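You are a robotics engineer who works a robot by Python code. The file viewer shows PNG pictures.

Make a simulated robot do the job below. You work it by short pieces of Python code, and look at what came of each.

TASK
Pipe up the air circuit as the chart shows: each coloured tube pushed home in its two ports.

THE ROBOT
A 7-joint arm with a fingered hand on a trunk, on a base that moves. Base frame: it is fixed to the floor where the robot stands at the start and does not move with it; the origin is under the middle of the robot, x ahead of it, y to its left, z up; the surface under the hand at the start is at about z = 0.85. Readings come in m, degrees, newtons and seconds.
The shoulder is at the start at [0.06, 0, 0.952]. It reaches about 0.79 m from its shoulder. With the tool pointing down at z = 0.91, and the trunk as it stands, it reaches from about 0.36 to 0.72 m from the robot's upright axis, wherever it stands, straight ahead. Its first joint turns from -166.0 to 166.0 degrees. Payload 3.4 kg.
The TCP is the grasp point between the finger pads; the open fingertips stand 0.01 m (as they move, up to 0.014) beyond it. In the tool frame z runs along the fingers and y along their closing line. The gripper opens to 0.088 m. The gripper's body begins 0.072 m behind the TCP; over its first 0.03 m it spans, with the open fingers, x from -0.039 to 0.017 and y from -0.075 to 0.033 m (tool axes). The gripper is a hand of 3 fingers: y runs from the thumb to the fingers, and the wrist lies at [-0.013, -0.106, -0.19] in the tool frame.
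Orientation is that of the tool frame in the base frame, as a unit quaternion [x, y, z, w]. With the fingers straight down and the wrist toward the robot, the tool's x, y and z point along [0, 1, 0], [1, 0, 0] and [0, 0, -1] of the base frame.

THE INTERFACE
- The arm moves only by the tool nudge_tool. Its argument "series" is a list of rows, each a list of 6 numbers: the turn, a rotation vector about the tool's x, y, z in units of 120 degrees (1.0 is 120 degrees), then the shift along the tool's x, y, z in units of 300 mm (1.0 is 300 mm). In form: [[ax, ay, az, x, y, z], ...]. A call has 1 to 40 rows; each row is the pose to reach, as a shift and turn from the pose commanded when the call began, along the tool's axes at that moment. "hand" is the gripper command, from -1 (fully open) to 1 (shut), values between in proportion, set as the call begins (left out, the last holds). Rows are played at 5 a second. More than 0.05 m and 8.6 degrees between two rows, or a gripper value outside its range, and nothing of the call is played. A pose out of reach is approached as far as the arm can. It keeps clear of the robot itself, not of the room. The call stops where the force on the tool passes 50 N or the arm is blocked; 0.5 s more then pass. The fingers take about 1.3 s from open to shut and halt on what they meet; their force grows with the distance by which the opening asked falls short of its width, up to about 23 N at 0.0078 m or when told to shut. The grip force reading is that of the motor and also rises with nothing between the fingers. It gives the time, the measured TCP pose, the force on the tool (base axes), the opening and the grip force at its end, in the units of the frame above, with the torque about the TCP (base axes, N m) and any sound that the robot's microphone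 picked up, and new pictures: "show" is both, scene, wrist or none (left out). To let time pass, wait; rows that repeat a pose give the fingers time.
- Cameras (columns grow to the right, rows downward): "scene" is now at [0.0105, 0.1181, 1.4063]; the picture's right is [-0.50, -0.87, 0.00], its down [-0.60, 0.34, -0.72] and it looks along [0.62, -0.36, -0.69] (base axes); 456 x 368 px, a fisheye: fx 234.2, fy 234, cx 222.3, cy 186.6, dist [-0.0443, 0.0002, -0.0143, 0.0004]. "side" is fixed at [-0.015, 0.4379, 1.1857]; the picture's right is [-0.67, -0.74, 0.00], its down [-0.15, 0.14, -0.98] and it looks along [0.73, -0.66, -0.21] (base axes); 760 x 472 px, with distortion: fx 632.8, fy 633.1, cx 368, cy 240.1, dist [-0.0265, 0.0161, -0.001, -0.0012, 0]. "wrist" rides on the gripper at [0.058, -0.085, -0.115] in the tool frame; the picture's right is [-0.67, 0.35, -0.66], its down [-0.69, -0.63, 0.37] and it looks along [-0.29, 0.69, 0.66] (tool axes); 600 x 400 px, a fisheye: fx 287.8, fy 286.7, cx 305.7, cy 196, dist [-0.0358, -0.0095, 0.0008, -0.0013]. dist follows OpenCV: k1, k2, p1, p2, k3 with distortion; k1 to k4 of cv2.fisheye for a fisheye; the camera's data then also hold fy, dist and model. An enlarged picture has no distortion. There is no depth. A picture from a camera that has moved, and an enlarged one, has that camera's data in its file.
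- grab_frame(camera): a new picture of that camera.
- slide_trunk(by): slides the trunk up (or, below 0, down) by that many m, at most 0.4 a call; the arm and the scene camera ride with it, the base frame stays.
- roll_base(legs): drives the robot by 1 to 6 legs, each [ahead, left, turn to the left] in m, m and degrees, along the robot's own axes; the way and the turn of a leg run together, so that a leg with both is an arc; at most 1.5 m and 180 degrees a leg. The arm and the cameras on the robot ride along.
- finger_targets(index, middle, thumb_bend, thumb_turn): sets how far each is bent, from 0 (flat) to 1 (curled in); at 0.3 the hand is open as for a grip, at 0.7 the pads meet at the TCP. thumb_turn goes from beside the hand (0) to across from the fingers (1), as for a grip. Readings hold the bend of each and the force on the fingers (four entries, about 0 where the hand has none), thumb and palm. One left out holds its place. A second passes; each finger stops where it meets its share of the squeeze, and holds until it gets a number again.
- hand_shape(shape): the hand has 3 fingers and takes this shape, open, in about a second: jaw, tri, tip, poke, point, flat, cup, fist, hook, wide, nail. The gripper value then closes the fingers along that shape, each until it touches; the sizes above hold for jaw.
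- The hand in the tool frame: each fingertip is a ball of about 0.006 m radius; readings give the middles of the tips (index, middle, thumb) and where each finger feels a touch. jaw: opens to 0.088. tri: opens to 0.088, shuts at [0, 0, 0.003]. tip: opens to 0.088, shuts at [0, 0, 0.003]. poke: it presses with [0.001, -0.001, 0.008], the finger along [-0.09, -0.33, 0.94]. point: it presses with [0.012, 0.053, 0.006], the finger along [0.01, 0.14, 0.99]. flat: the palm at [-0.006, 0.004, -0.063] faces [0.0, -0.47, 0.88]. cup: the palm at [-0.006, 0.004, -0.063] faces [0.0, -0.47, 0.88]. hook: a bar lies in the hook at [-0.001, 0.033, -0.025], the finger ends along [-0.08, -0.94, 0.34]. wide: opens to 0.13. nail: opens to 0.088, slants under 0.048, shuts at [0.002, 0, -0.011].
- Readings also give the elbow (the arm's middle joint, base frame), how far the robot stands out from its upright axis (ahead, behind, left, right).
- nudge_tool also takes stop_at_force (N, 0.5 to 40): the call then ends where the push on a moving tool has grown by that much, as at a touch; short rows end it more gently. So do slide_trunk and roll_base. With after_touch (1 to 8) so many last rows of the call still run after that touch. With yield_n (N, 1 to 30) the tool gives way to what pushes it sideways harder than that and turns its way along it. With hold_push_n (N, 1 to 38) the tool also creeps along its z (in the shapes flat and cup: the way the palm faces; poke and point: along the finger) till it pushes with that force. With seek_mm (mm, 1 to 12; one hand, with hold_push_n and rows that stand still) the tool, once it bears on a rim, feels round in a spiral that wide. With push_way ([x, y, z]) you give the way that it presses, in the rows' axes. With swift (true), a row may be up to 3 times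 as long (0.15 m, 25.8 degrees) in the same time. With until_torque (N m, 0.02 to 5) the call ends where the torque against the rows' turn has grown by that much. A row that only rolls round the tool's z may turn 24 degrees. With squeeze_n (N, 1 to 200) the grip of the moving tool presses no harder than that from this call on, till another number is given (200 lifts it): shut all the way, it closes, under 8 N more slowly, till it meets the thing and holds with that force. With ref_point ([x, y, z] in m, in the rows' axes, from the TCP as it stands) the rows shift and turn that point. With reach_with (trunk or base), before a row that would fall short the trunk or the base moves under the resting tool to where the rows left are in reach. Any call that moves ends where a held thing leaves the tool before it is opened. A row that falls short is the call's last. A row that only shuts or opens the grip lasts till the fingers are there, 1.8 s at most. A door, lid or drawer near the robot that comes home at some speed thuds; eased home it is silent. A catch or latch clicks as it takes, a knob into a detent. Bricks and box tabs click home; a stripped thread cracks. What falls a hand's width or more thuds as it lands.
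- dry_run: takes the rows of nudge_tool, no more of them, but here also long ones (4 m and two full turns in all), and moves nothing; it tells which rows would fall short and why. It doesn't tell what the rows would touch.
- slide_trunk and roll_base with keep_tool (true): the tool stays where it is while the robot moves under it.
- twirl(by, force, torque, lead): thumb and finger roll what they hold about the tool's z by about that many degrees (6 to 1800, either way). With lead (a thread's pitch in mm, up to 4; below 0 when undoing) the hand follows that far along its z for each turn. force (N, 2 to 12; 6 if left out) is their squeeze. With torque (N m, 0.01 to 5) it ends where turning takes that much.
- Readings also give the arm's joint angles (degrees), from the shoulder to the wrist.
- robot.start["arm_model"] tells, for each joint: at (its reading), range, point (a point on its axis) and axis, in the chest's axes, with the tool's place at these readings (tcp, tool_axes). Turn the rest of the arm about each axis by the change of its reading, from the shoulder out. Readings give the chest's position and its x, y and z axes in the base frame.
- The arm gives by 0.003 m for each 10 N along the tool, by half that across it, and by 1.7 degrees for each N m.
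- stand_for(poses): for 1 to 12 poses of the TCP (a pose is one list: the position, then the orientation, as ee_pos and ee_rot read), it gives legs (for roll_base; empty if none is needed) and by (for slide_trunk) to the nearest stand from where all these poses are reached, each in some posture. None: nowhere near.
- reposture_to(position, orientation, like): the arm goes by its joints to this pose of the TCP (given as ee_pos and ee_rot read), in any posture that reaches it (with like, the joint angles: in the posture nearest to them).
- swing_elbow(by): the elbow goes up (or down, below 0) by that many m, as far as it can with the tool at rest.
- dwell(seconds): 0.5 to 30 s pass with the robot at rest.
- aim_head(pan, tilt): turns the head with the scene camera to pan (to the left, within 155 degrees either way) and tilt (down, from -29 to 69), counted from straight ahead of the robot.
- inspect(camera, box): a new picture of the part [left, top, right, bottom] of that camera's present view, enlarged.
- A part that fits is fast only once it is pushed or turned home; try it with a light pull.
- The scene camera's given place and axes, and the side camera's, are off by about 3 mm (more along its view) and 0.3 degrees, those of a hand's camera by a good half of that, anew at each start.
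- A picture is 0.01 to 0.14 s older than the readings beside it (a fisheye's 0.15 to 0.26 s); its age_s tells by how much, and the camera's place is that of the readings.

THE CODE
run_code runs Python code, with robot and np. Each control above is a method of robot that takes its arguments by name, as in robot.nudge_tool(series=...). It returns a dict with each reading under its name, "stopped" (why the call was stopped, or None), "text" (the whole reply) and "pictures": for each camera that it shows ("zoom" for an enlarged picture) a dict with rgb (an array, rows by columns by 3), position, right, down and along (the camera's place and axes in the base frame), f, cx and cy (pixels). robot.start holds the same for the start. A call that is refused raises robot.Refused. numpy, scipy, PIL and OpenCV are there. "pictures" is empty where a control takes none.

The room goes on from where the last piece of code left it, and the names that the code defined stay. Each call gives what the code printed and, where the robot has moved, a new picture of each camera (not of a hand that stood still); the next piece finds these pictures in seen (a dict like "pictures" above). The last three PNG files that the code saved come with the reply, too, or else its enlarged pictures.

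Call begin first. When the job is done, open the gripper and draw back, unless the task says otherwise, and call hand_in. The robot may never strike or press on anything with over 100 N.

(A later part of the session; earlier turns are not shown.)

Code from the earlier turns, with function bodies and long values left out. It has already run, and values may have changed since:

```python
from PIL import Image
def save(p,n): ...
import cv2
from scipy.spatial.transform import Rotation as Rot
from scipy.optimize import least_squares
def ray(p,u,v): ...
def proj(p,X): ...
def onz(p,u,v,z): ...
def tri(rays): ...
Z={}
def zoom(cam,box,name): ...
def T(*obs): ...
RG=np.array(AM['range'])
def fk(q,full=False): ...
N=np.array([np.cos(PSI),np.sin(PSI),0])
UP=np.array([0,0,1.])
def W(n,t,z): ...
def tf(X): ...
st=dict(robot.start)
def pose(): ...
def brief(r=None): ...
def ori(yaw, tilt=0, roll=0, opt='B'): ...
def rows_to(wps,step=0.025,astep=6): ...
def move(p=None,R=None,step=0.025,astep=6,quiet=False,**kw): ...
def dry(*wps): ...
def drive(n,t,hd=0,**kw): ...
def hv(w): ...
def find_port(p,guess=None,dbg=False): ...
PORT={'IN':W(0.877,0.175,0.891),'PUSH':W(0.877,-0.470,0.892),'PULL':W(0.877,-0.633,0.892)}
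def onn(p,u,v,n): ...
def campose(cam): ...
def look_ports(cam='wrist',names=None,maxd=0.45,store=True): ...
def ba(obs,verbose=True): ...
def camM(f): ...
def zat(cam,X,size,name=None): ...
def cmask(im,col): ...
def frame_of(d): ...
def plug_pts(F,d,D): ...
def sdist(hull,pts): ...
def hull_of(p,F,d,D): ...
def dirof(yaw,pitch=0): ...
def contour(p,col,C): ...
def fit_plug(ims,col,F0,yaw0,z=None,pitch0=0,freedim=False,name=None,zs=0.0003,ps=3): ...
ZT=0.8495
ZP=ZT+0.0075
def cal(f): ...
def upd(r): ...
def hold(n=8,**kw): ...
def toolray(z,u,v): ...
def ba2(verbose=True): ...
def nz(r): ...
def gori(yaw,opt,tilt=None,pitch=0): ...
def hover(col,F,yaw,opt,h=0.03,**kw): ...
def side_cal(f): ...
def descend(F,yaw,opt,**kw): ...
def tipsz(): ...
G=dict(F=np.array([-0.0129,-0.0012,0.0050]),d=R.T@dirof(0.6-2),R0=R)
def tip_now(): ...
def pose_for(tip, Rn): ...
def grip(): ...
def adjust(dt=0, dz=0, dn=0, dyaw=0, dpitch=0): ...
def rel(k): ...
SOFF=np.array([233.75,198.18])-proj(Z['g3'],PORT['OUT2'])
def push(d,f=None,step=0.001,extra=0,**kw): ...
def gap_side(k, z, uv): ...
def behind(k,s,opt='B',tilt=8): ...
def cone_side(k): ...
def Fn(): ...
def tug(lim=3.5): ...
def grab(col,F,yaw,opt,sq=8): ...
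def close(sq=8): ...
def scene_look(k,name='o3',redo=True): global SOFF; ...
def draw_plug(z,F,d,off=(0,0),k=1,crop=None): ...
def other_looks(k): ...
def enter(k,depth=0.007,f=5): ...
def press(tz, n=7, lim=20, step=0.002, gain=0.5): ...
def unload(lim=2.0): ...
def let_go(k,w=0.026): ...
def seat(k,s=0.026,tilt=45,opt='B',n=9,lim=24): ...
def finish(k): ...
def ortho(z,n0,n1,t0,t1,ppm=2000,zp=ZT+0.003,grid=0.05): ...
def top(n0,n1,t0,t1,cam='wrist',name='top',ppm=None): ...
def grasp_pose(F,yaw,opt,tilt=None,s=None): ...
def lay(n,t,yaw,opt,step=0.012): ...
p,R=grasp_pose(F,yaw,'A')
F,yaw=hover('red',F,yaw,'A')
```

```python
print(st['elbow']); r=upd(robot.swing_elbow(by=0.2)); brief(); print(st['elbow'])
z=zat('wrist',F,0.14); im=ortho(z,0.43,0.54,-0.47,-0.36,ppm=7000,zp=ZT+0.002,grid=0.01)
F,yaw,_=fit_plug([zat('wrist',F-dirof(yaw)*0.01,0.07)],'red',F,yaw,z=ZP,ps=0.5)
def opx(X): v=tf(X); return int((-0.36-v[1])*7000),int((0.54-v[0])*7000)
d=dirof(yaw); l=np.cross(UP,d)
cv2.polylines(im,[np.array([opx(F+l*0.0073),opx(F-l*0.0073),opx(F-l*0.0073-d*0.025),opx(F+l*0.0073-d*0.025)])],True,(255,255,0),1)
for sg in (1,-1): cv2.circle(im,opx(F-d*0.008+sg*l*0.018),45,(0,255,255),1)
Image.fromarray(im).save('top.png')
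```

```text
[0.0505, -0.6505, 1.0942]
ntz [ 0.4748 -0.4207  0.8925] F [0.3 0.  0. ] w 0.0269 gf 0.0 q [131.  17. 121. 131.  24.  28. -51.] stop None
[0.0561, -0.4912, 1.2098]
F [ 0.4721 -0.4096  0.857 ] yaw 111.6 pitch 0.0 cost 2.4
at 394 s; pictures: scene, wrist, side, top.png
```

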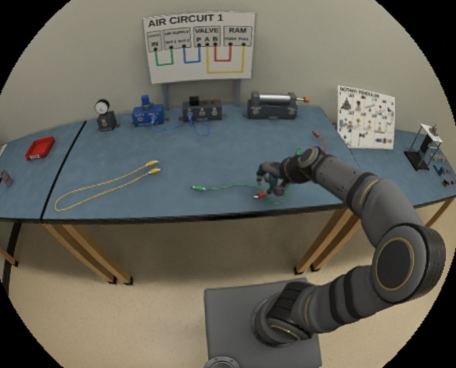

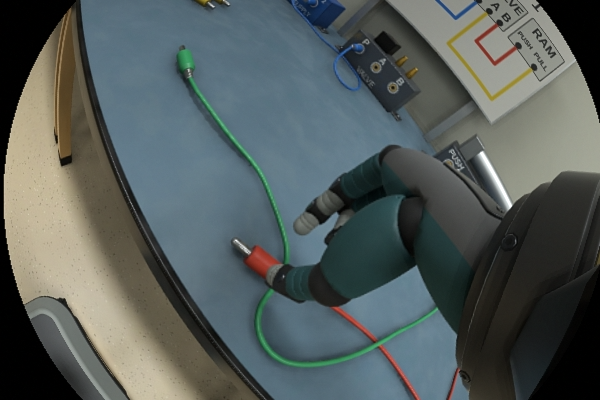

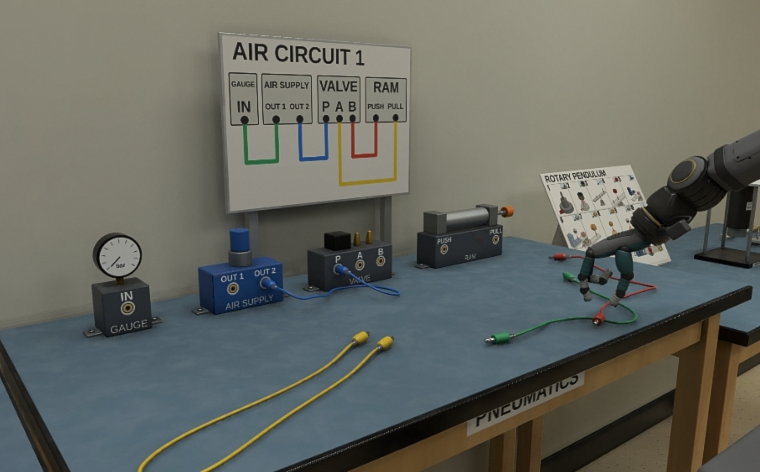

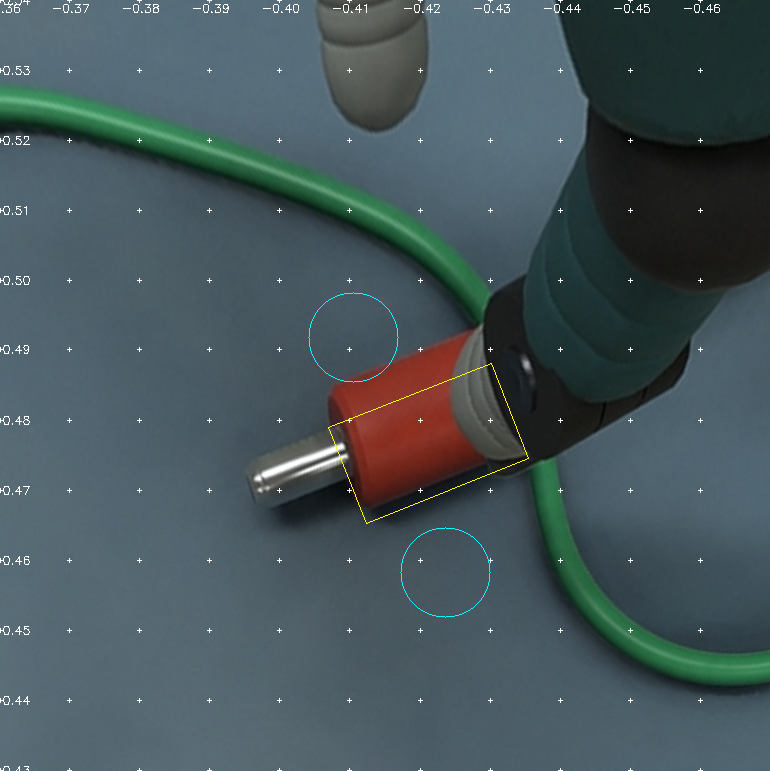

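```python
descend(F,yaw,'A',s=0.011)
hold(8,hand=1,squeeze_n=7,hold_push_n=2.5)
p,R=pose(); move(p+UP*0.025,None,step=0.008); grip()
zoom('side',[540,270,660,345],'g1')
if st['grip_width']>0.005:
    move(W(0.54,-0.44,0.885),gori(80,'A'),step=0.012)
    lay(0.58,-0.46,55,'A')
    move(W(0.60,-0.44,0.98),ori(90,0,opt='A'))
zoom('side',[480,220,700,360],'g2')
```

```text
ntz [ 0.4777 -0.4194  0.8615] F [ 0.8 -0.5  2.8] w 0.0254 gf 0.1 q [120.  13. 109. 134.  35.  24. -62.] stop stopped in row 10: the force on the tool changed by as much as was asked; the commanded pose now lies on the row's line, as far along as the tool got
 tips [[0.0004, 0.0189, 0.0034], [-0.0074, -0.0036, -0.0394], [0.0002, -0.0184, 0.0033]] touch [None, None, [-0.0046, -0.0214, 0.01]] ff [0.1, 0.0, 0.0, 0.1, 2.6, 0.0]
ntz [ 0.4765 -0.4208  0.8605] F [ 1.3 -0.4  1.8] w 0.0102 gf 6.8 q [120.  14. 109. 134.  35.  24. -62.] stop None
 tips [[0.0, 0.0115, 0.0027], [-0.0069, -0.0015, -0.0482], [-0.0004, -0.0109, 0.0018]] touch [[0.0004, 0.0083, 0.0023], None, [-0.0004, -0.0085, 0.0036]] ff [7.2, 0.0, 0.0, 0.0, 8.1, 0.0]
ntz [ 0.4769 -0.4202  0.8853] F [ 0.9 -0.6 -0.2] w 0.0102 gf 6.8 q [130.  16. 120. 132.  27.  27. -53.] stop None
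 w 0.0102 tips [[0.0, 0.0115, 0.0027], [-0.0069, -0.0015, -0.0482], [-0.0004, -0.0109, 0.0018]] touch [[-0.0007, 0.0087, 0.0028], None, [-0.0008, -0.0069, 0.0032]] ff [7.1, 0.0, 0.0, 0.0, 7.0, 0.0]
ntz [ 0.5395 -0.4394  0.8844] F [-0.2 -1.   0.3] w 0.0102 gf 7.2 q [140.   0. 134. 125.   6.  15.   1.] stop None
ntz [ 0.5825 -0.4589  0.8719] F [-0.3 -0.7 -0.2] w 0.0102 gf 7.2 q [125. -19. 119. 115.  -4.  20.  41.] stop None
ntz [ 0.5795 -0.4598  0.8615] F [-0.6 -1.5  1.2] w 0.0076 gf 7.6 q [127. -20. 120. 116.  -3.  18.  40.] stop stopped in row 7: the force on the tool changed by as much as was asked; the commanded pose now lies on the row's line, as far along as the tool got
ntz [ 0.5792 -0.4602  0.8614] F [ 0.9 -0.6  0.4] w 0.0319 gf 0.0 q [127. -20. 120. 116.  -3.  18.  40.] stop None
 tips [[0.0001, 0.0215, 0.0025], [-0.0073, -0.0023, -0.0401], [0.0001, -0.0206, 0.0014]] touch None ff [0.0, 0.1, 0.0, 0.0, 0.0, 0.0]
ntz [ 0.5786 -0.4616  0.9107] F [0.2 0.4 0.2] w 0.0319 gf 0.0 q [118. -14. 112. 112.  -8.  26.  42.] stop None
ntz [ 0.5988 -0.4384  0.9792] F [-0.8 -0.6  0.4] w 0.0319 gf 0.0 q [134. -13. 122.  95.  23.  42. -20.] stop None
at 415 s; pictures: scene, wrist, side, g1.png, g2.png
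```

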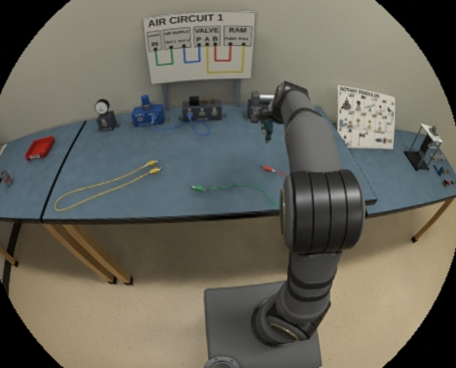

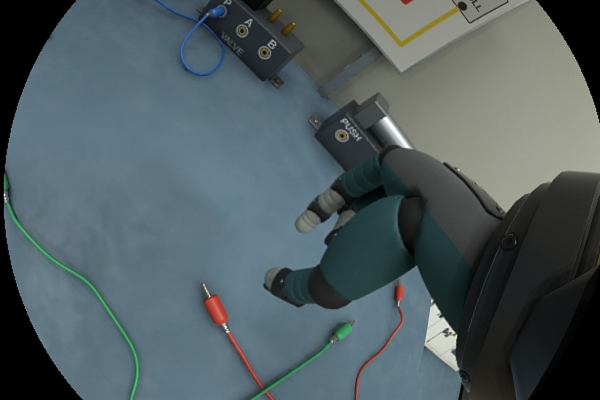

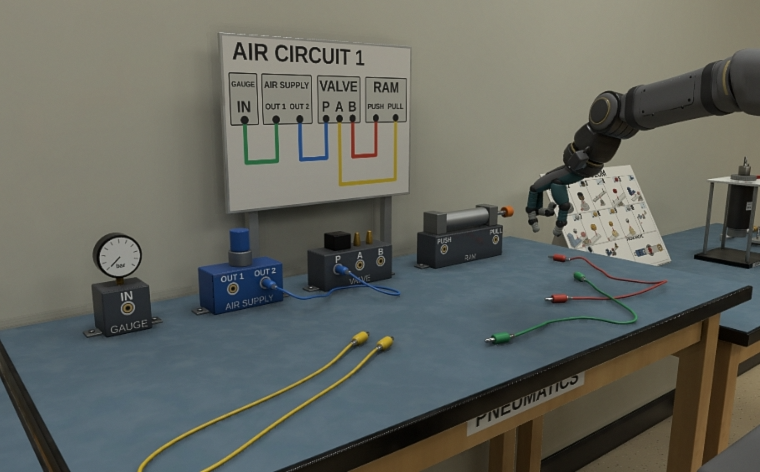

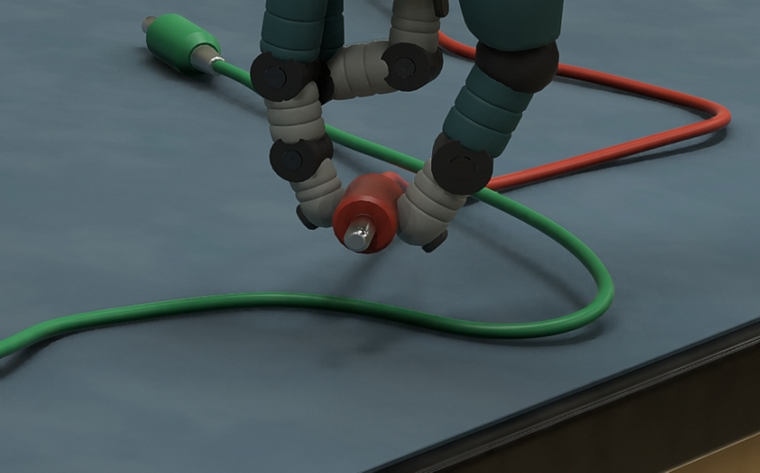

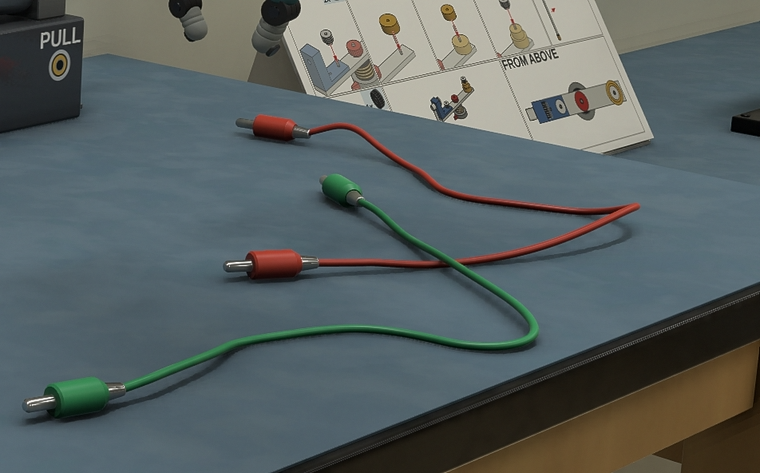

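```python
upd(robot.hand_shape(shape='jaw')); 
move(W(0.55,-0.44,1.12),ori(-90,0),hand=hv(0.029))
def repost(like=(0,0,0,90,0,50,0)):
    r=upd(robot.reposture_to(position=[float(v) for v in pose()[0]],orientation=[float(v) for v in Rot.from_matrix(pose()[1]).as_quat()],like=[float(v) for v in like])); brief()
repost()
drive(0.17,-0.47)
F=onz(side_cal(Z['g2']),328,183,ZP); print(tf(F))
yaw=-35
p,R=grasp_pose(F,yaw,'B'); move(p+UP*0.07,R)
F,yaw=hover('green',F,yaw,'B')
```

```text
ntz [ 0.5512 -0.4425  1.122 ] F [-1.3 -0.9  0.3] w 0.0299 gf 0.1 q [120.  -2. 113.  77.   6.  66.  -7.] stop None
ntz [ 0.5506 -0.4423  1.1229] F [-0.2  1.   0.2] w 0.0302 gf 0.0 q [137.  -1. 130.  77.   5.  66.  -7.] stop None
base [ 0.1763 -0.4645] -4.6 None
[ 0.6592 -0.6219  0.857 ]
ntz [ 0.6483 -0.6134  0.9299] F [ 0.5 -0.2 -0.2] w 0.0302 gf 0.2 q [ 164.  -35.  111.   92.   72.   89. -119.] stop None
ntz [ 0.6516 -0.6169  0.8901] F [-0.4 -0.   0.4] w 0.0302 gf 0.0 q [ 164.  -44.  108.   94.   81.   91. -125.] stop None
F [ 0.6519 -0.6201  0.8572] yaw -30.4 pitch -0.0 cost 2.8
at 426 s; pictures: scene, wrist, side, hv.png
```

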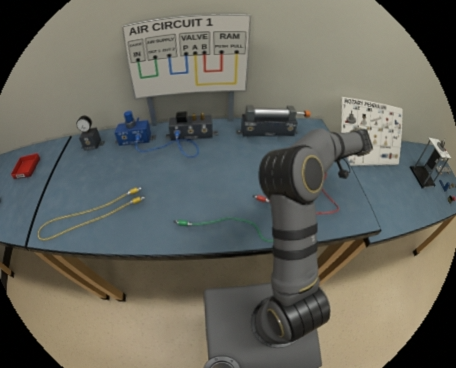

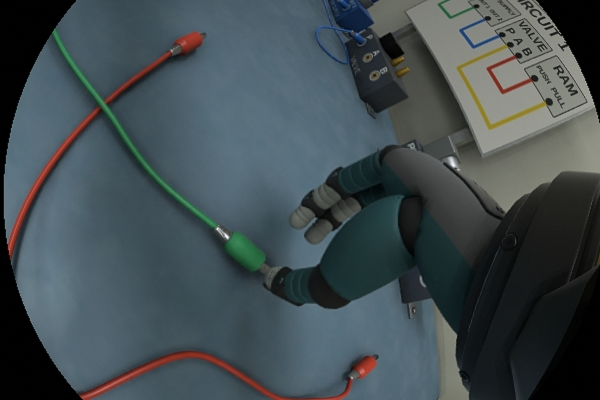

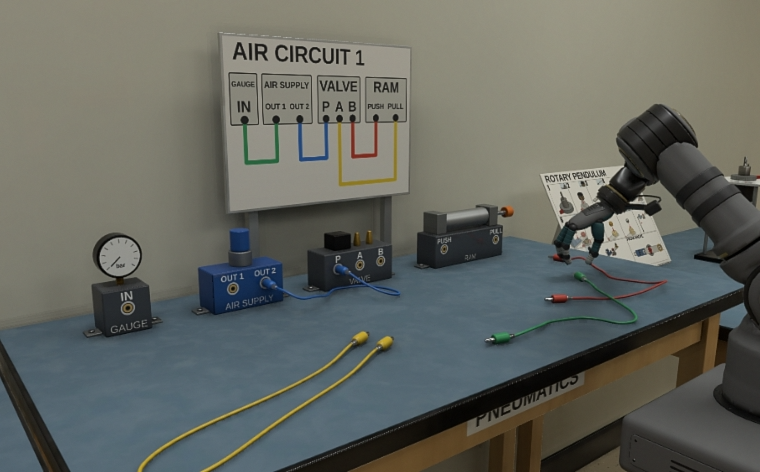

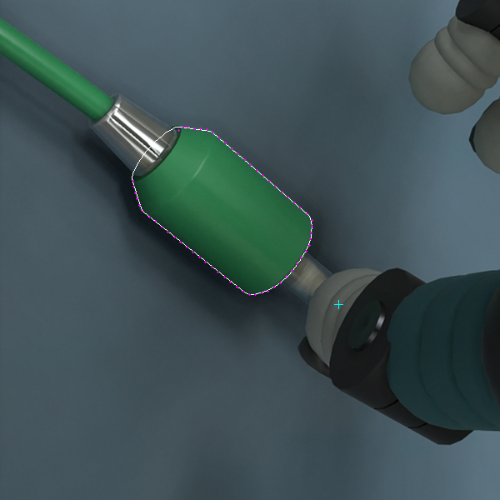

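```python
Fg,yg=F,yaw
def ik(p,R,q0=(0,10,0,90,0,50,0)):
    C=np.array(st['chest axes']).T; c=np.array(st['chest position']); pl=C.T@(p-c); Rl=C.T@R
    def f(q):
        a,b=fk(q); return np.r_[(a-pl)*1000,np.degrees(Rot.from_matrix(Rl.T@b).as_rotvec())*5,q[2]*0.01]
    s=least_squares(f,np.array(q0,float),bounds=(RG[:,0],RG[:,1])); return s.x,np.linalg.norm(s.fun[:6])
p,R=pose(); move(p+UP*0.1,None); move(W(0.66,-0.50,1.10),ori(-70,0))
def repost(p,R):
    q,e=ik(p,R); print(q.round(),e)
    r=upd(robot.reposture_to(position=[float(v) for v in p],orientation=[float(v) for v in Rot.from_matrix(R).as_quat()],like=[float(v) for v in q])); brief(); return r
r=repost(W(0.68,-0.48,1.12),ori(-90,0)); print(r['text'])
```

```text
ntz [ 0.6517 -0.6181  0.9927] F [ 0.3 -0.9 -0.5] w 0.0302 gf 0.0 q [ 164.  -41.   99.   81.   80.  103. -113.] stop None
ntz [ 0.6616 -0.4987  1.1011] F [-0.2  1.2  0.1] w 0.0302 gf 0.1 q [129. -42.  70.  80.  76.  95. -60.] stop None
[ 5.  2. -0. 76.  3. 65. -5.] 2.2415535848160162e-13
ntz [ 0.6806 -0.4804  1.119 ] F [-0.8 -1.  -0.5] w 0.0302 gf 0.1 q [23.  3. 20. 75.  1. 65. -4.] stop None
time: 433.1
ee_pos: [0.6371, -0.5368, 1.119]
ee_rot: [0.737, 0.676, 0.001, 0.0]
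contact_force: [-0.9, -0.9, -0.5]
moment: [-0.01, -0.02, -0.03]
grip_width: 0.0302
grip_force: 0.1
shape: jaw
bend: [0.57, 0.57, 0.55, 1.0]
finger forces: [0.0, 0.0, 0.0, 0.1, 0.1, 0.0]
fingertips: [[0.0051, 0.0202, 0.0034], [-0.0094, 0.0197, 0.0028], [0.0, -0.0207, 0.0027]]
joint angles: [23.3, 3.1, 19.7, 74.8, 1.4, 65.4, -3.7]
elbow: [0.2361, -0.4974, 1.2116]
trunk travel left (down, up): [-0.425, 0.165]
robot x, y, heading: [0.1359, -0.4779, -4.6]
stands out: [0.56, 0.276, 0.267, 0.262]
chest position: [0.132, -0.48, 0.9527]
chest axes: [[0.9967, -0.081, 0.0004], [0.081, 0.9967, -0.0005], [-0.0003, 0.0005, 1.0]]
head pan, tilt: [-4.9, 50.1]
at 433 s; pictures: scene, wrist, side
```

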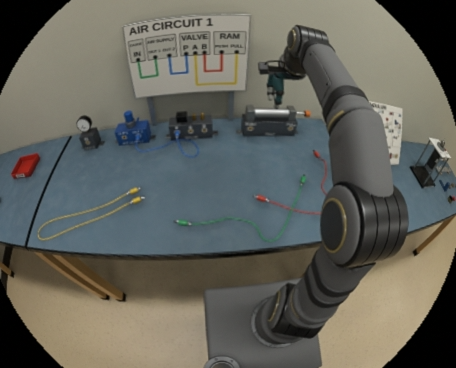

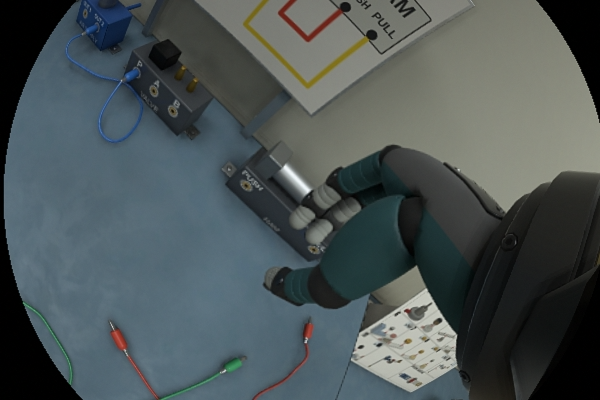

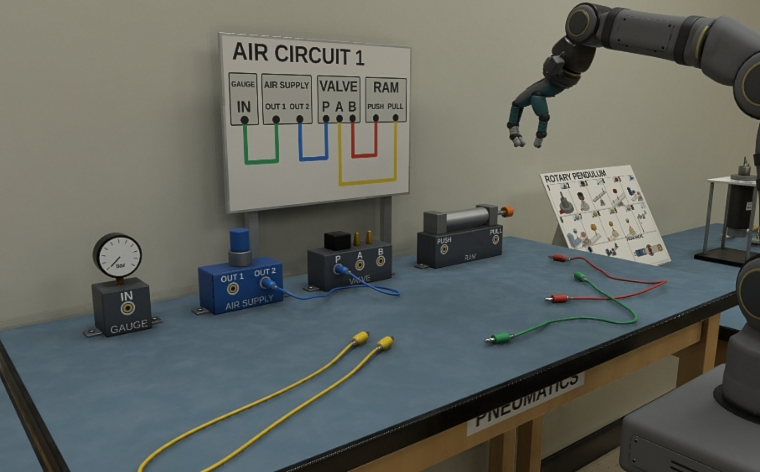

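```python
F,yaw=Fg,yg
p,R=grasp_pose(F,yaw,'B'); move(p+UP*0.07,R)
F,yaw=hover('green',F,yaw,'B')
Ft=grab('green',F,yaw,'B')
def trim(opt):
    want=-0.0135 if opt=='B' else 0.0100
    e=G['F'][0]-want
    if abs(e)>0.0012:
        p,R=pose(); push(R[:,0]*e*np.array([1,1,0])); G['F'][0]-=e
trim('B'); close()
p,R=pose(); zat('wrist',p,0.06,'g0')
move(p+UP*0.025,None,step=0.008); grip()
```

```text
ntz [ 0.6382 -0.6124  0.9331] F [-0.5 -0.2  1.1] w 0.0302 gf 0.0 q [  42.   19.    8.   91.   40.   72. -109.] stop None
ntz [ 0.6452 -0.6169  0.8914] F [-0.1 -0.9  0.8] w 0.0302 gf 0.2 q [  42.   23.    8.   93.   41.   68. -113.] stop None
F [ 0.652  -0.6199  0.8571] yaw -30.5 pitch -0.0 cost 1.1 
ntz [ 0.6415 -0.6101  0.8634] F [1.4 0.2 1.9] w 0.0281 gf 0.0 q [  42.   24.    9.   97.   42.   63. -116.] stop stopped in row 11: the force on the tool changed by as much as was asked; the commanded pose now lies on the row's line, as far along as the tool got
 tips [[0.0051, 0.0202, 0.0034], [-0.0094, 0.0197, 0.0028], [0.0004, -0.0208, 0.0035]] touch [None, None, [0.0028, -0.0245, 0.01]] ff [0.0, 0.1, 0.1, 0.0, 2.2, 0.1]
F [ 0.6532 -0.6178  0.8591] yaw -30.2 pitch -0.0 cost 8.6 
 F in tool [-0.0135 -0.0009  0.0057] yaw -30.15491566095738
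ntz [ 0.6424 -0.6118  0.8612] F [-0.2 -0.1  2.8] w 0.0116 gf 7.7 q [  42.   24.    9.   97.   42.   63. -116.] stop None
 tips [[0.0048, 0.0107, 0.0023], [-0.009, 0.0113, 0.0035], [-0.0004, -0.012, 0.0024]] touch [[0.005, 0.0071, 0.0031], [-0.0094, 0.0078, 0.0039], [0.0003, -0.0098, 0.0038]] ff [4.7, 3.1, 0.1, 0.1, 9.7, 0.0]
 G [-0.0135 -0.0004  0.0057] [-0.9944  0.0062  0.1058]
ntz [ 0.6409 -0.6121  0.8836] F [-0.5  0.1 -0.6] w 0.0112 gf 8.6 q [  42.   22.    9.   95.   41.   66. -114.] stop None
 w 0.0112 tips [[0.0048, 0.0107, 0.0023], [-0.009, 0.0113, 0.0035], [-0.0003, -0.0124, 0.0018]] touch [[0.0053, 0.0066, 0.0026], [-0.009, 0.0066, 0.0025], [-0.0007, -0.0082, 0.003]] ff [4.3, 3.0, 0.0, 0.1, 7.5, 0.1]
at 445 s; pictures: scene, wrist, side, hv.png, g0.png
```

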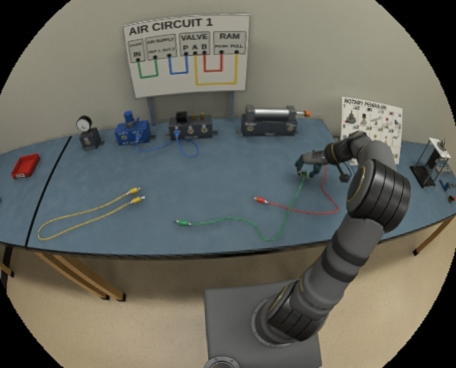

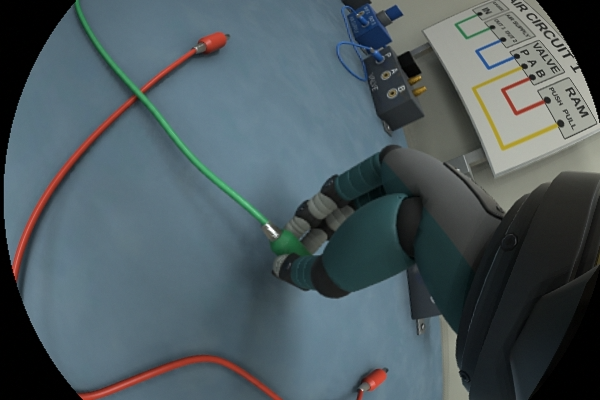

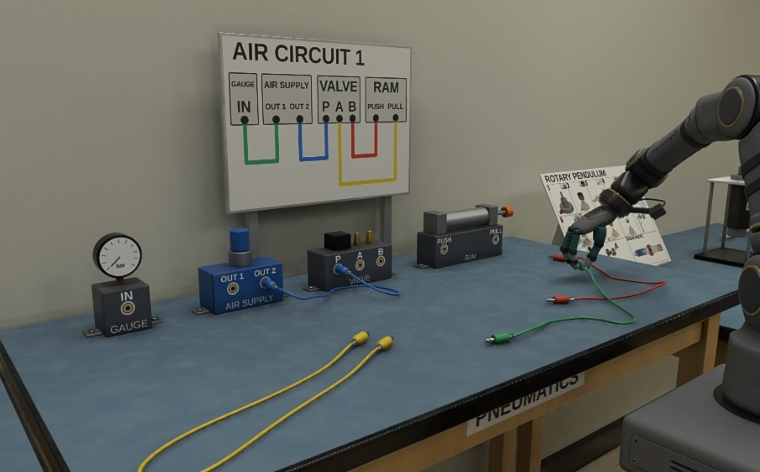

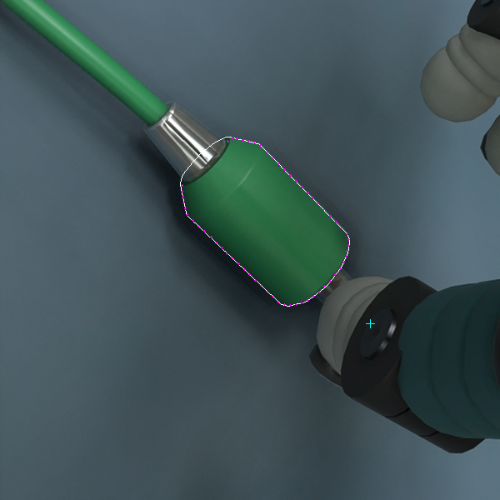

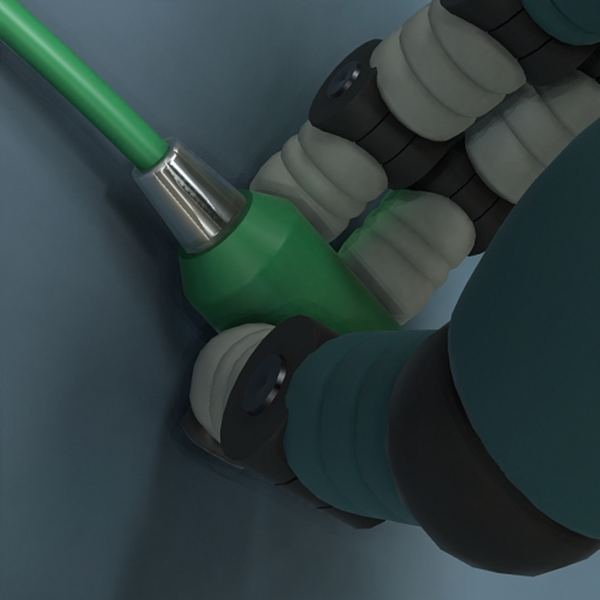

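```python
move(W(0.60,-0.55,1.0),gori(-10,'B'),step=0.015)
move(W(0.60,-0.42,1.03),gori(10,'B'),step=0.015)
move(W(0.62,-0.33,0.99),gori(15,'B'),step=0.015); grip()
zoom('side',[440,200,700,370],'g2')
```

```text
ntz [ 0.5997 -0.5497  1.0002] F [0.1 0.4 0.4] w 0.0088 gf 8.0 q [  40.   11.   12.   89.   37.   90. -113.] stop None
ntz [ 0.6021 -0.4204  1.0308] F [ 0.5 -0.5 -0.9] w 0.0106 gf 8.0 q [  29.   10.   21.   85.   36.   93. -110.] stop None
ntz [ 0.6191 -0.3296  0.9887] F [-0.9  0.7 -0.4] w 0.0101 gf 8.1 q [  19.   16.   26.   86.   34.   82. -105.] stop None
 w 0.0101 tips [[0.0054, 0.0103, 0.0038], [-0.009, 0.0113, 0.0035], [-0.0016, -0.0128, 0.0024]] touch [[0.0048, 0.0064, 0.0042], [-0.0085, 0.0071, 0.0028], [0.0, -0.0078, 0.0036]] ff [4.0, 3.2, 0.0, 0.0, 7.1, 0.0]
at 452 s; pictures: scene, wrist, side, g2.png
```

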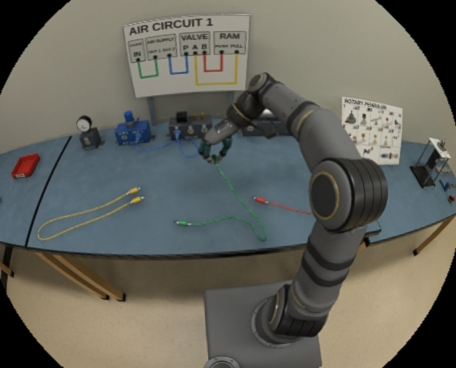

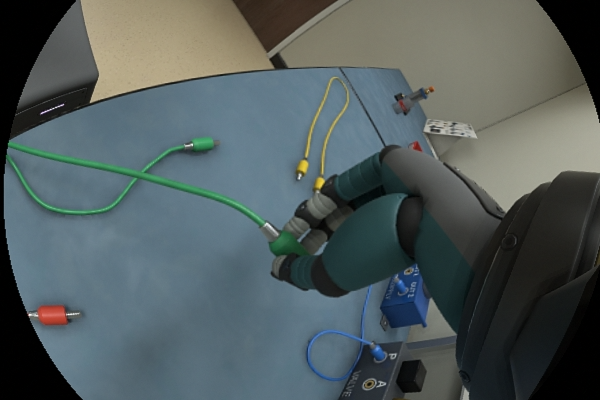

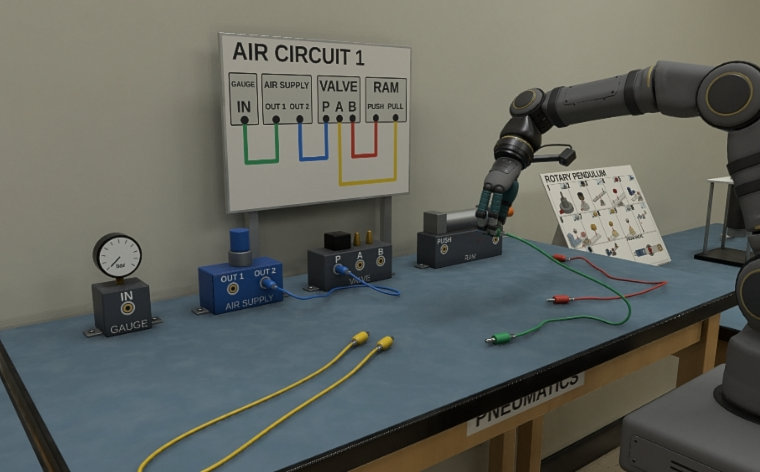

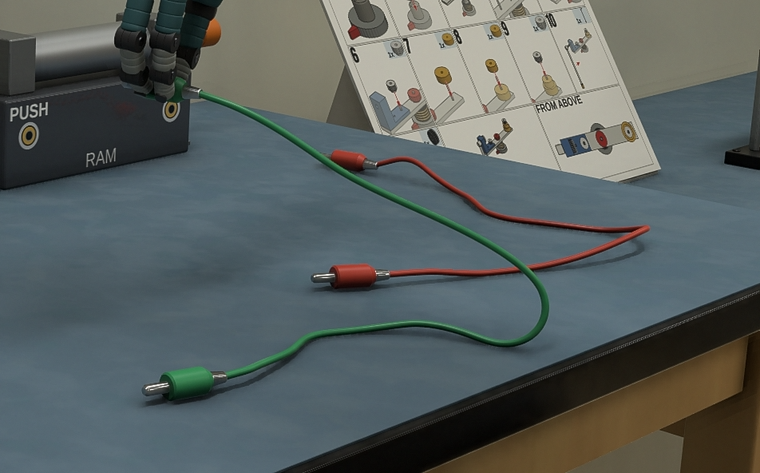

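```python
X,e=T(('w1',380,219),('s1',160,154)); print('dial',tf(X),e)
move(W(0.66,-0.33,0.99),gori(15,'B'),step=0.015)
drive(0.19,-0.25); grip(); drive(0.21,-0.02); brief(); grip()
upd(robot.aim_head(pan=5,tilt=45))
```

```text
dial [0.8937 0.1753 0.9661] [np.float64(3.89), np.float64(3.89)]
ntz [ 0.6592 -0.3289  0.9912] F [-0.4 -0.4 -0.2] w 0.0101 gf 8.2 q [  15.   26.   26.   71.   29.   85. -101.] stop None
base [ 0.1853 -0.2525] -4.3 None
 w 0.0101 tips [[0.0054, 0.0103, 0.0038], [-0.009, 0.0113, 0.0035], [-0.0016, -0.0128, 0.0024]] touch [[0.0051, 0.0068, 0.0047], [-0.0093, 0.0066, 0.0033], [-0.0001, -0.0075, 0.0038]] ff [4.0, 3.2, 0.0, 0.0, 7.2, 0.0]
base [ 0.2098 -0.0154] -4.2 None
ntz [0.699  0.1207 0.9906] F [ 1.  -0.2  0.4] w 0.0098 gf 8.0 q [  15.   26.   26.   71.   29.   85. -102.] stop None
 w 0.0098 tips [[0.0054, 0.0103, 0.0038], [-0.009, 0.0113, 0.0035], [0.0001, -0.0122, 0.0029]] touch [[0.0049, 0.0066, 0.0038], [-0.009, 0.0066, 0.0032], [0.0, -0.0075, 0.0034]] ff [4.1, 2.9, 0.0, 0.0, 7.1, 0.0]
at 458 s; pictures: scene, wrist, side
```

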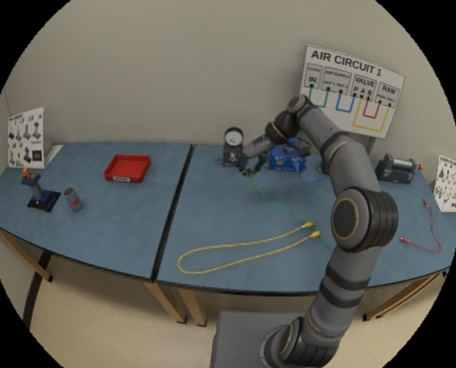

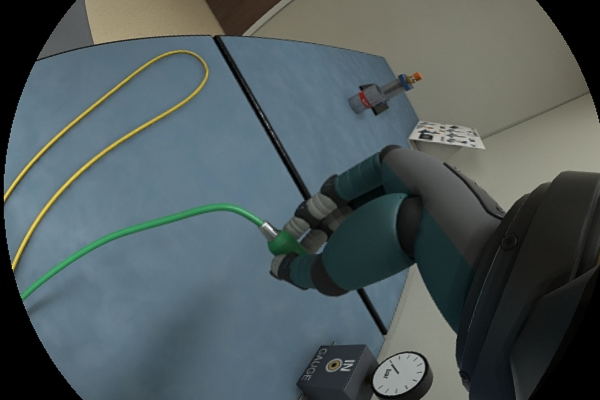

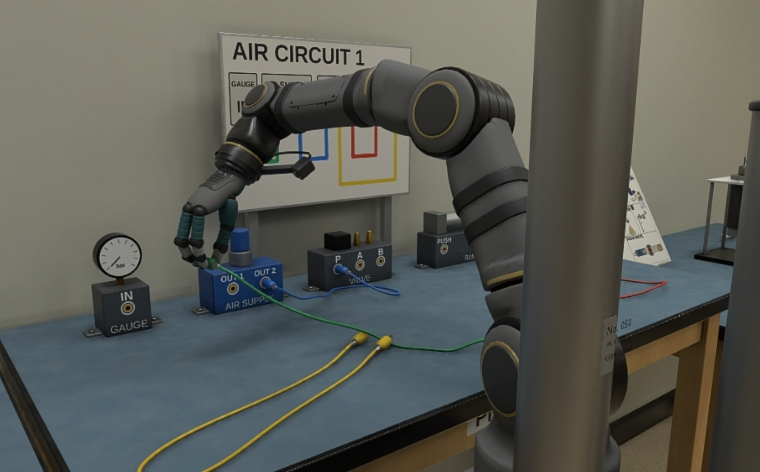

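```python
drive(0.258,-0.025); brief()
move(W(0.79,0.205,0.92),gori(0,'B'),step=0.015); 
def sight(k):
    z=zat('wrist',PORT[k],0.05); e=find_port(z,proj(z,PORT[k]))
    if e is None: print('no port'); return None
    X=onn(z,*e[0],PORT[k]@N); print(' sight',k,np.round(tf(X-PORT[k])*1000,1)); return X
sight('IN')
p,R=pose_for(PORT['IN']-N*0.007,gori(0,'B')); print(dry((p+N*0.018,R)))
move(p,R,step=0.012); grip(); rel('IN')
scene_look('IN'); other_looks('IN')
```

```text
base [ 0.2585 -0.0261] -5.2 None
ntz [0.7484 0.1072 0.9909] F [-0.3 -0.2 -0.9] w 0.0113 gf 7.9 q [  15.   26.   26.   71.   29.   85. -102.] stop None
ntz [0.7901 0.2017 0.9187] F [-0.1  0.2 -1. ] w 0.0113 gf 8.7 q [  2.  35.  24.  73.  27.  60. -86.] stop None
 sight IN [ 0.  -0.5 -0.1]
every row is in reach
fingertips at the last pose, as now bent (base frame): [[0.869, 0.116, 0.892], [0.882, 0.115, 0.894], [0.871, 0.093, 0.892]]
ntz [0.8422 0.1779 0.8964] F [-0.9  0.2 -0.5] w 0.0114 gf 7.5 q [  1.  47.  22.  56.  24.  66. -87.] stop None
 w 0.0114 tips [[0.0051, 0.011, 0.0031], [-0.009, 0.0113, 0.0035], [0.0, -0.0116, 0.0018]] touch [[0.0046, 0.0066, 0.0027], [-0.0085, 0.0069, 0.0026], [-0.0003, -0.0082, 0.0029]] ff [3.8, 3.5, 0.0, 0.0, 7.3, 0.0]
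 tip-port mm [-7.9  0.8  3. ] axis [ 0.9999 -0.0062  0.0082]
 model tip px [211. 176.] cone end px [175. 469.] per mm t [-8.7 -0.5] z [ 0.1 -6.6]
at 464 s; pictures: scene, wrist, side, o3.png, o1.png, o2.png
```

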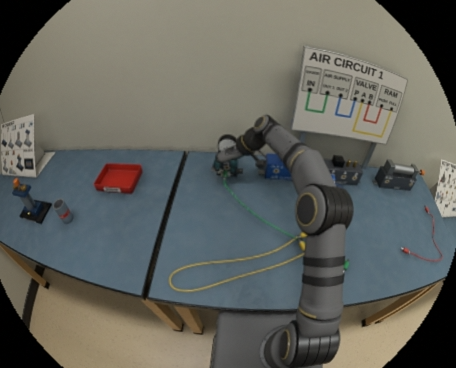

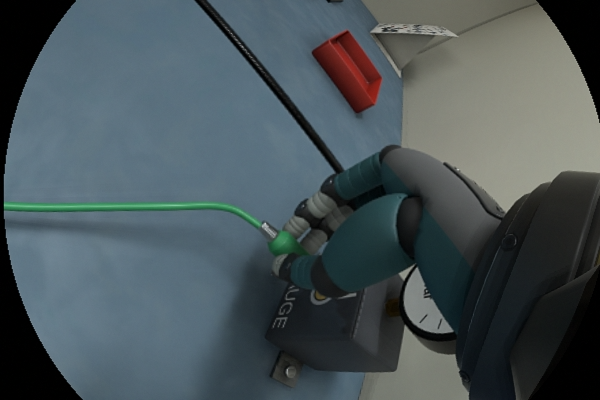

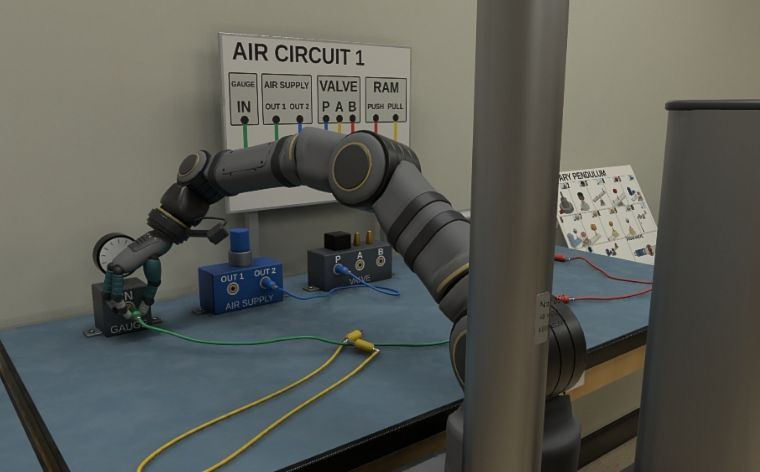

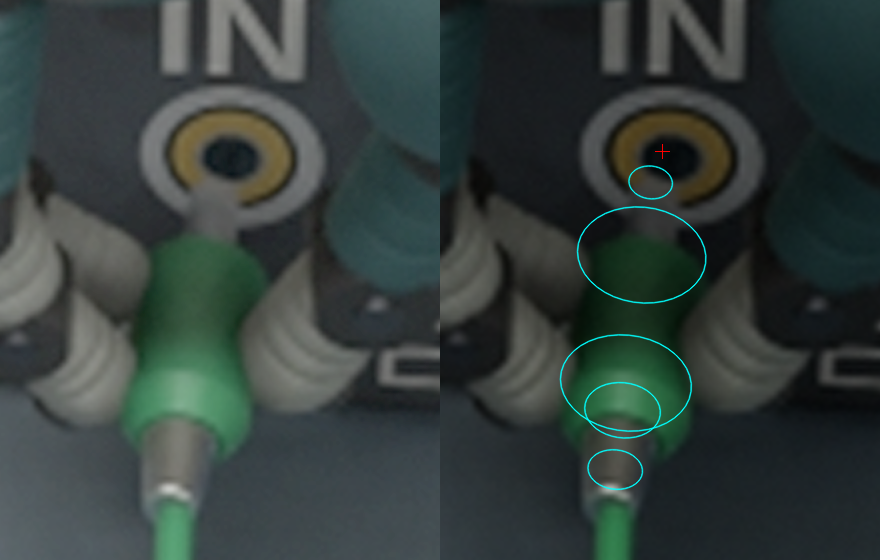

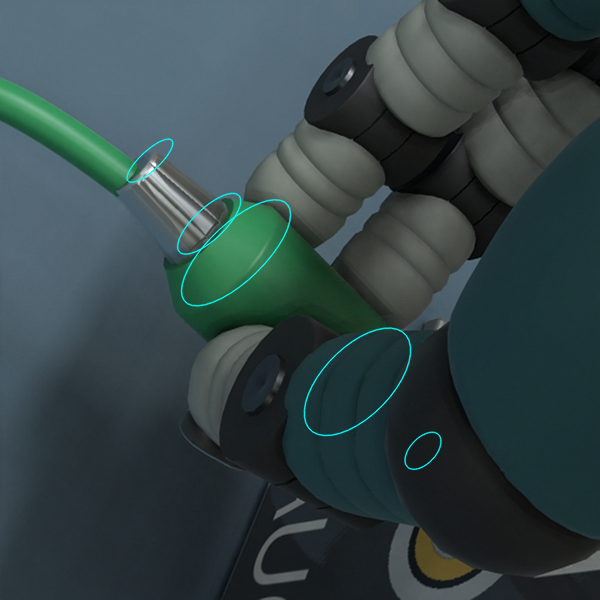

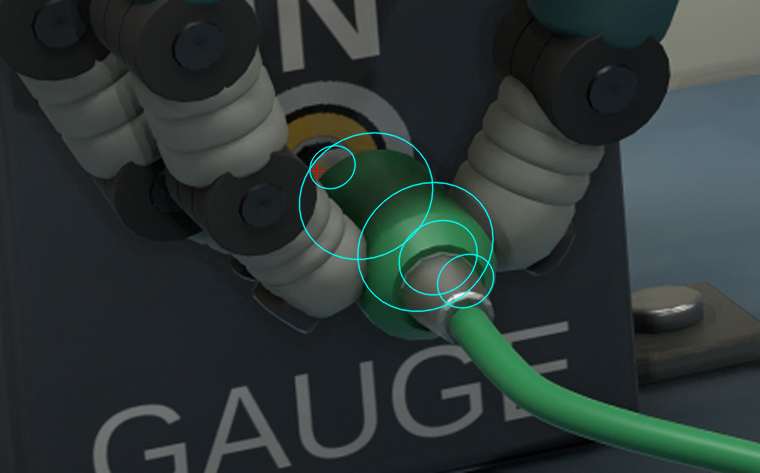

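```python
adjust(dt=0.8,dz=-1.7,dpitch=2.5)
SOFF=SOFF+np.array([9,6])/4
p,R=pose_for(PORT['IN']-N*0.0035,pose()[1]); rows=rows_to([(p,R)],step=0.002); upd(robot.nudge_tool(series=rows+rows[-1:])); brief(); rel('IN')
scene_look('IN',redo=False); other_looks('IN')
```

```text
ntz [0.8478 0.1764 0.895 ] F [-0.4  0.6 -0.4] w 0.0093 gf 8.1 q [ -1.  53.  21.  46.  23.  72. -84.] stop None
 tip-port mm [-2.6  0.2 -1.5] axis [ 1.     -0.0007 -0.0003]
 model tip px [219. 176.] cone end px [186. 464.] per mm t [-8.6 -0.5] z [ 0.1 -6.6]
at 465 s; pictures: scene, wrist, side, o3.png, o1.png, o2.png
```

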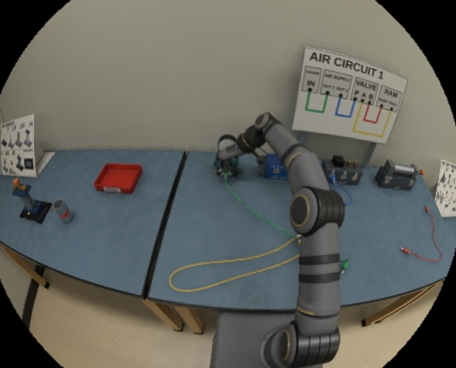

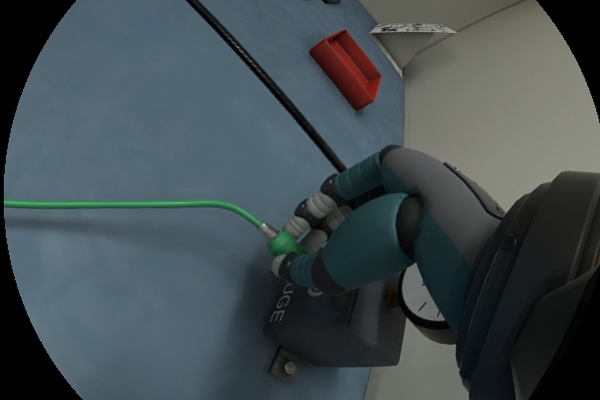

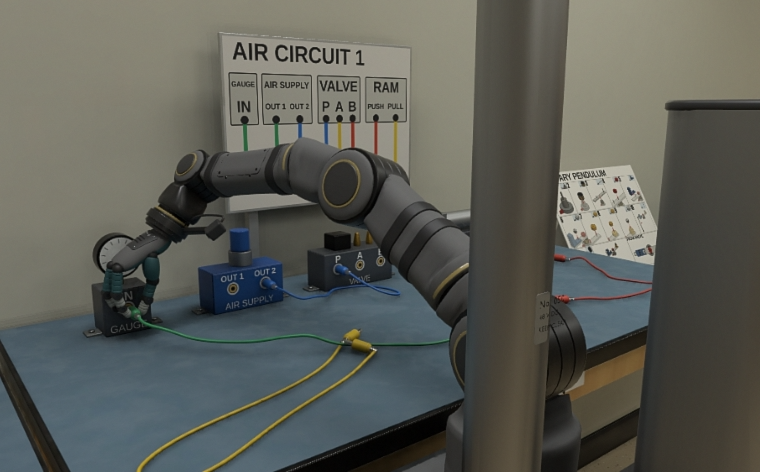

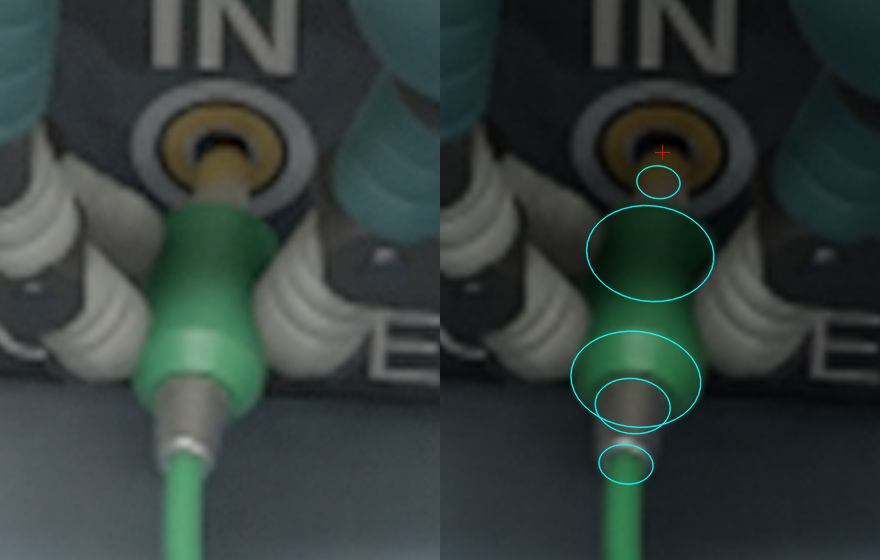

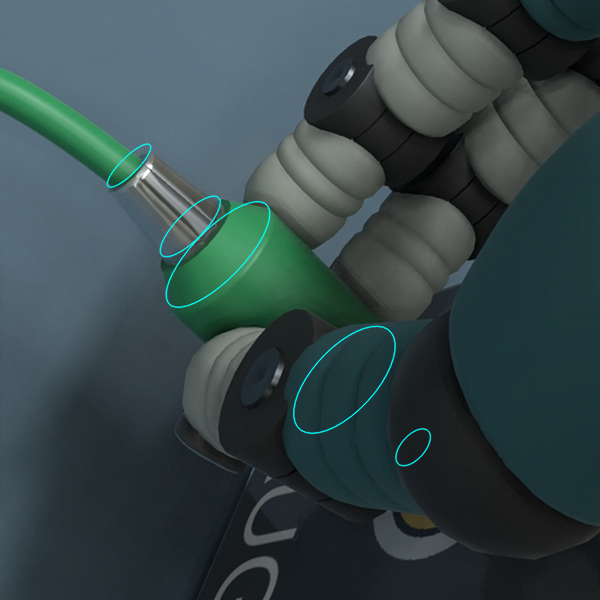

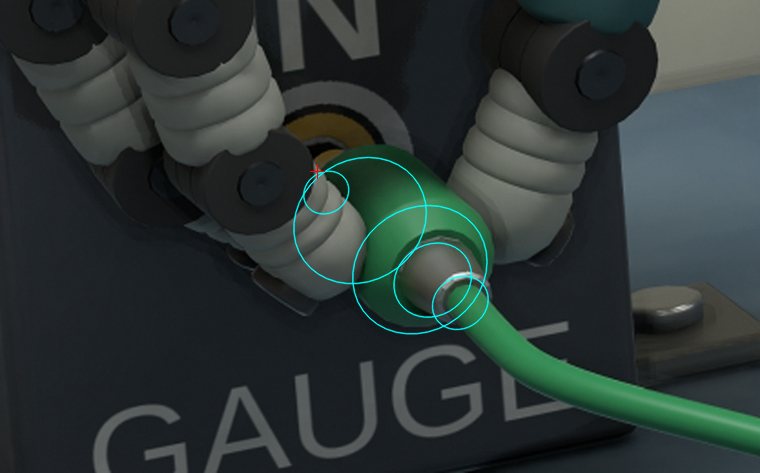

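```python
push(0.012,f=6,extra=1); rel('IN'); grip()
scene_look('IN',redo=False); other_looks('IN')
```

```text
ntz [0.8574 0.1773 0.8949] F [-4.1  0.3  0.5] w 0.0091 gf 8.2 q [ -2.  58.  20.  37.  22.  76. -82.] stop None
 tip-port mm [ 7.   1.2 -1.7] axis [ 1.      0.0033 -0.0041]
 w 0.0091 tips [[0.0069, 0.0118, 0.0028], [-0.0091, 0.0099, 0.0022], [0.0024, -0.011, 0.0035]] touch [[0.0059, 0.007, 0.0048], [-0.0089, 0.0059, 0.0044], [0.0009, -0.0068, 0.004]] ff [3.3, 2.8, 0.0, 0.1, 6.6, 0.1]
 model tip px [216. 124.] cone end px [185. 405.] per mm t [-8.5 -0.5] z [ 0.1 -6.5]
at 470 s; pictures: scene, wrist, side, o3.png, o1.png, o2.png
```

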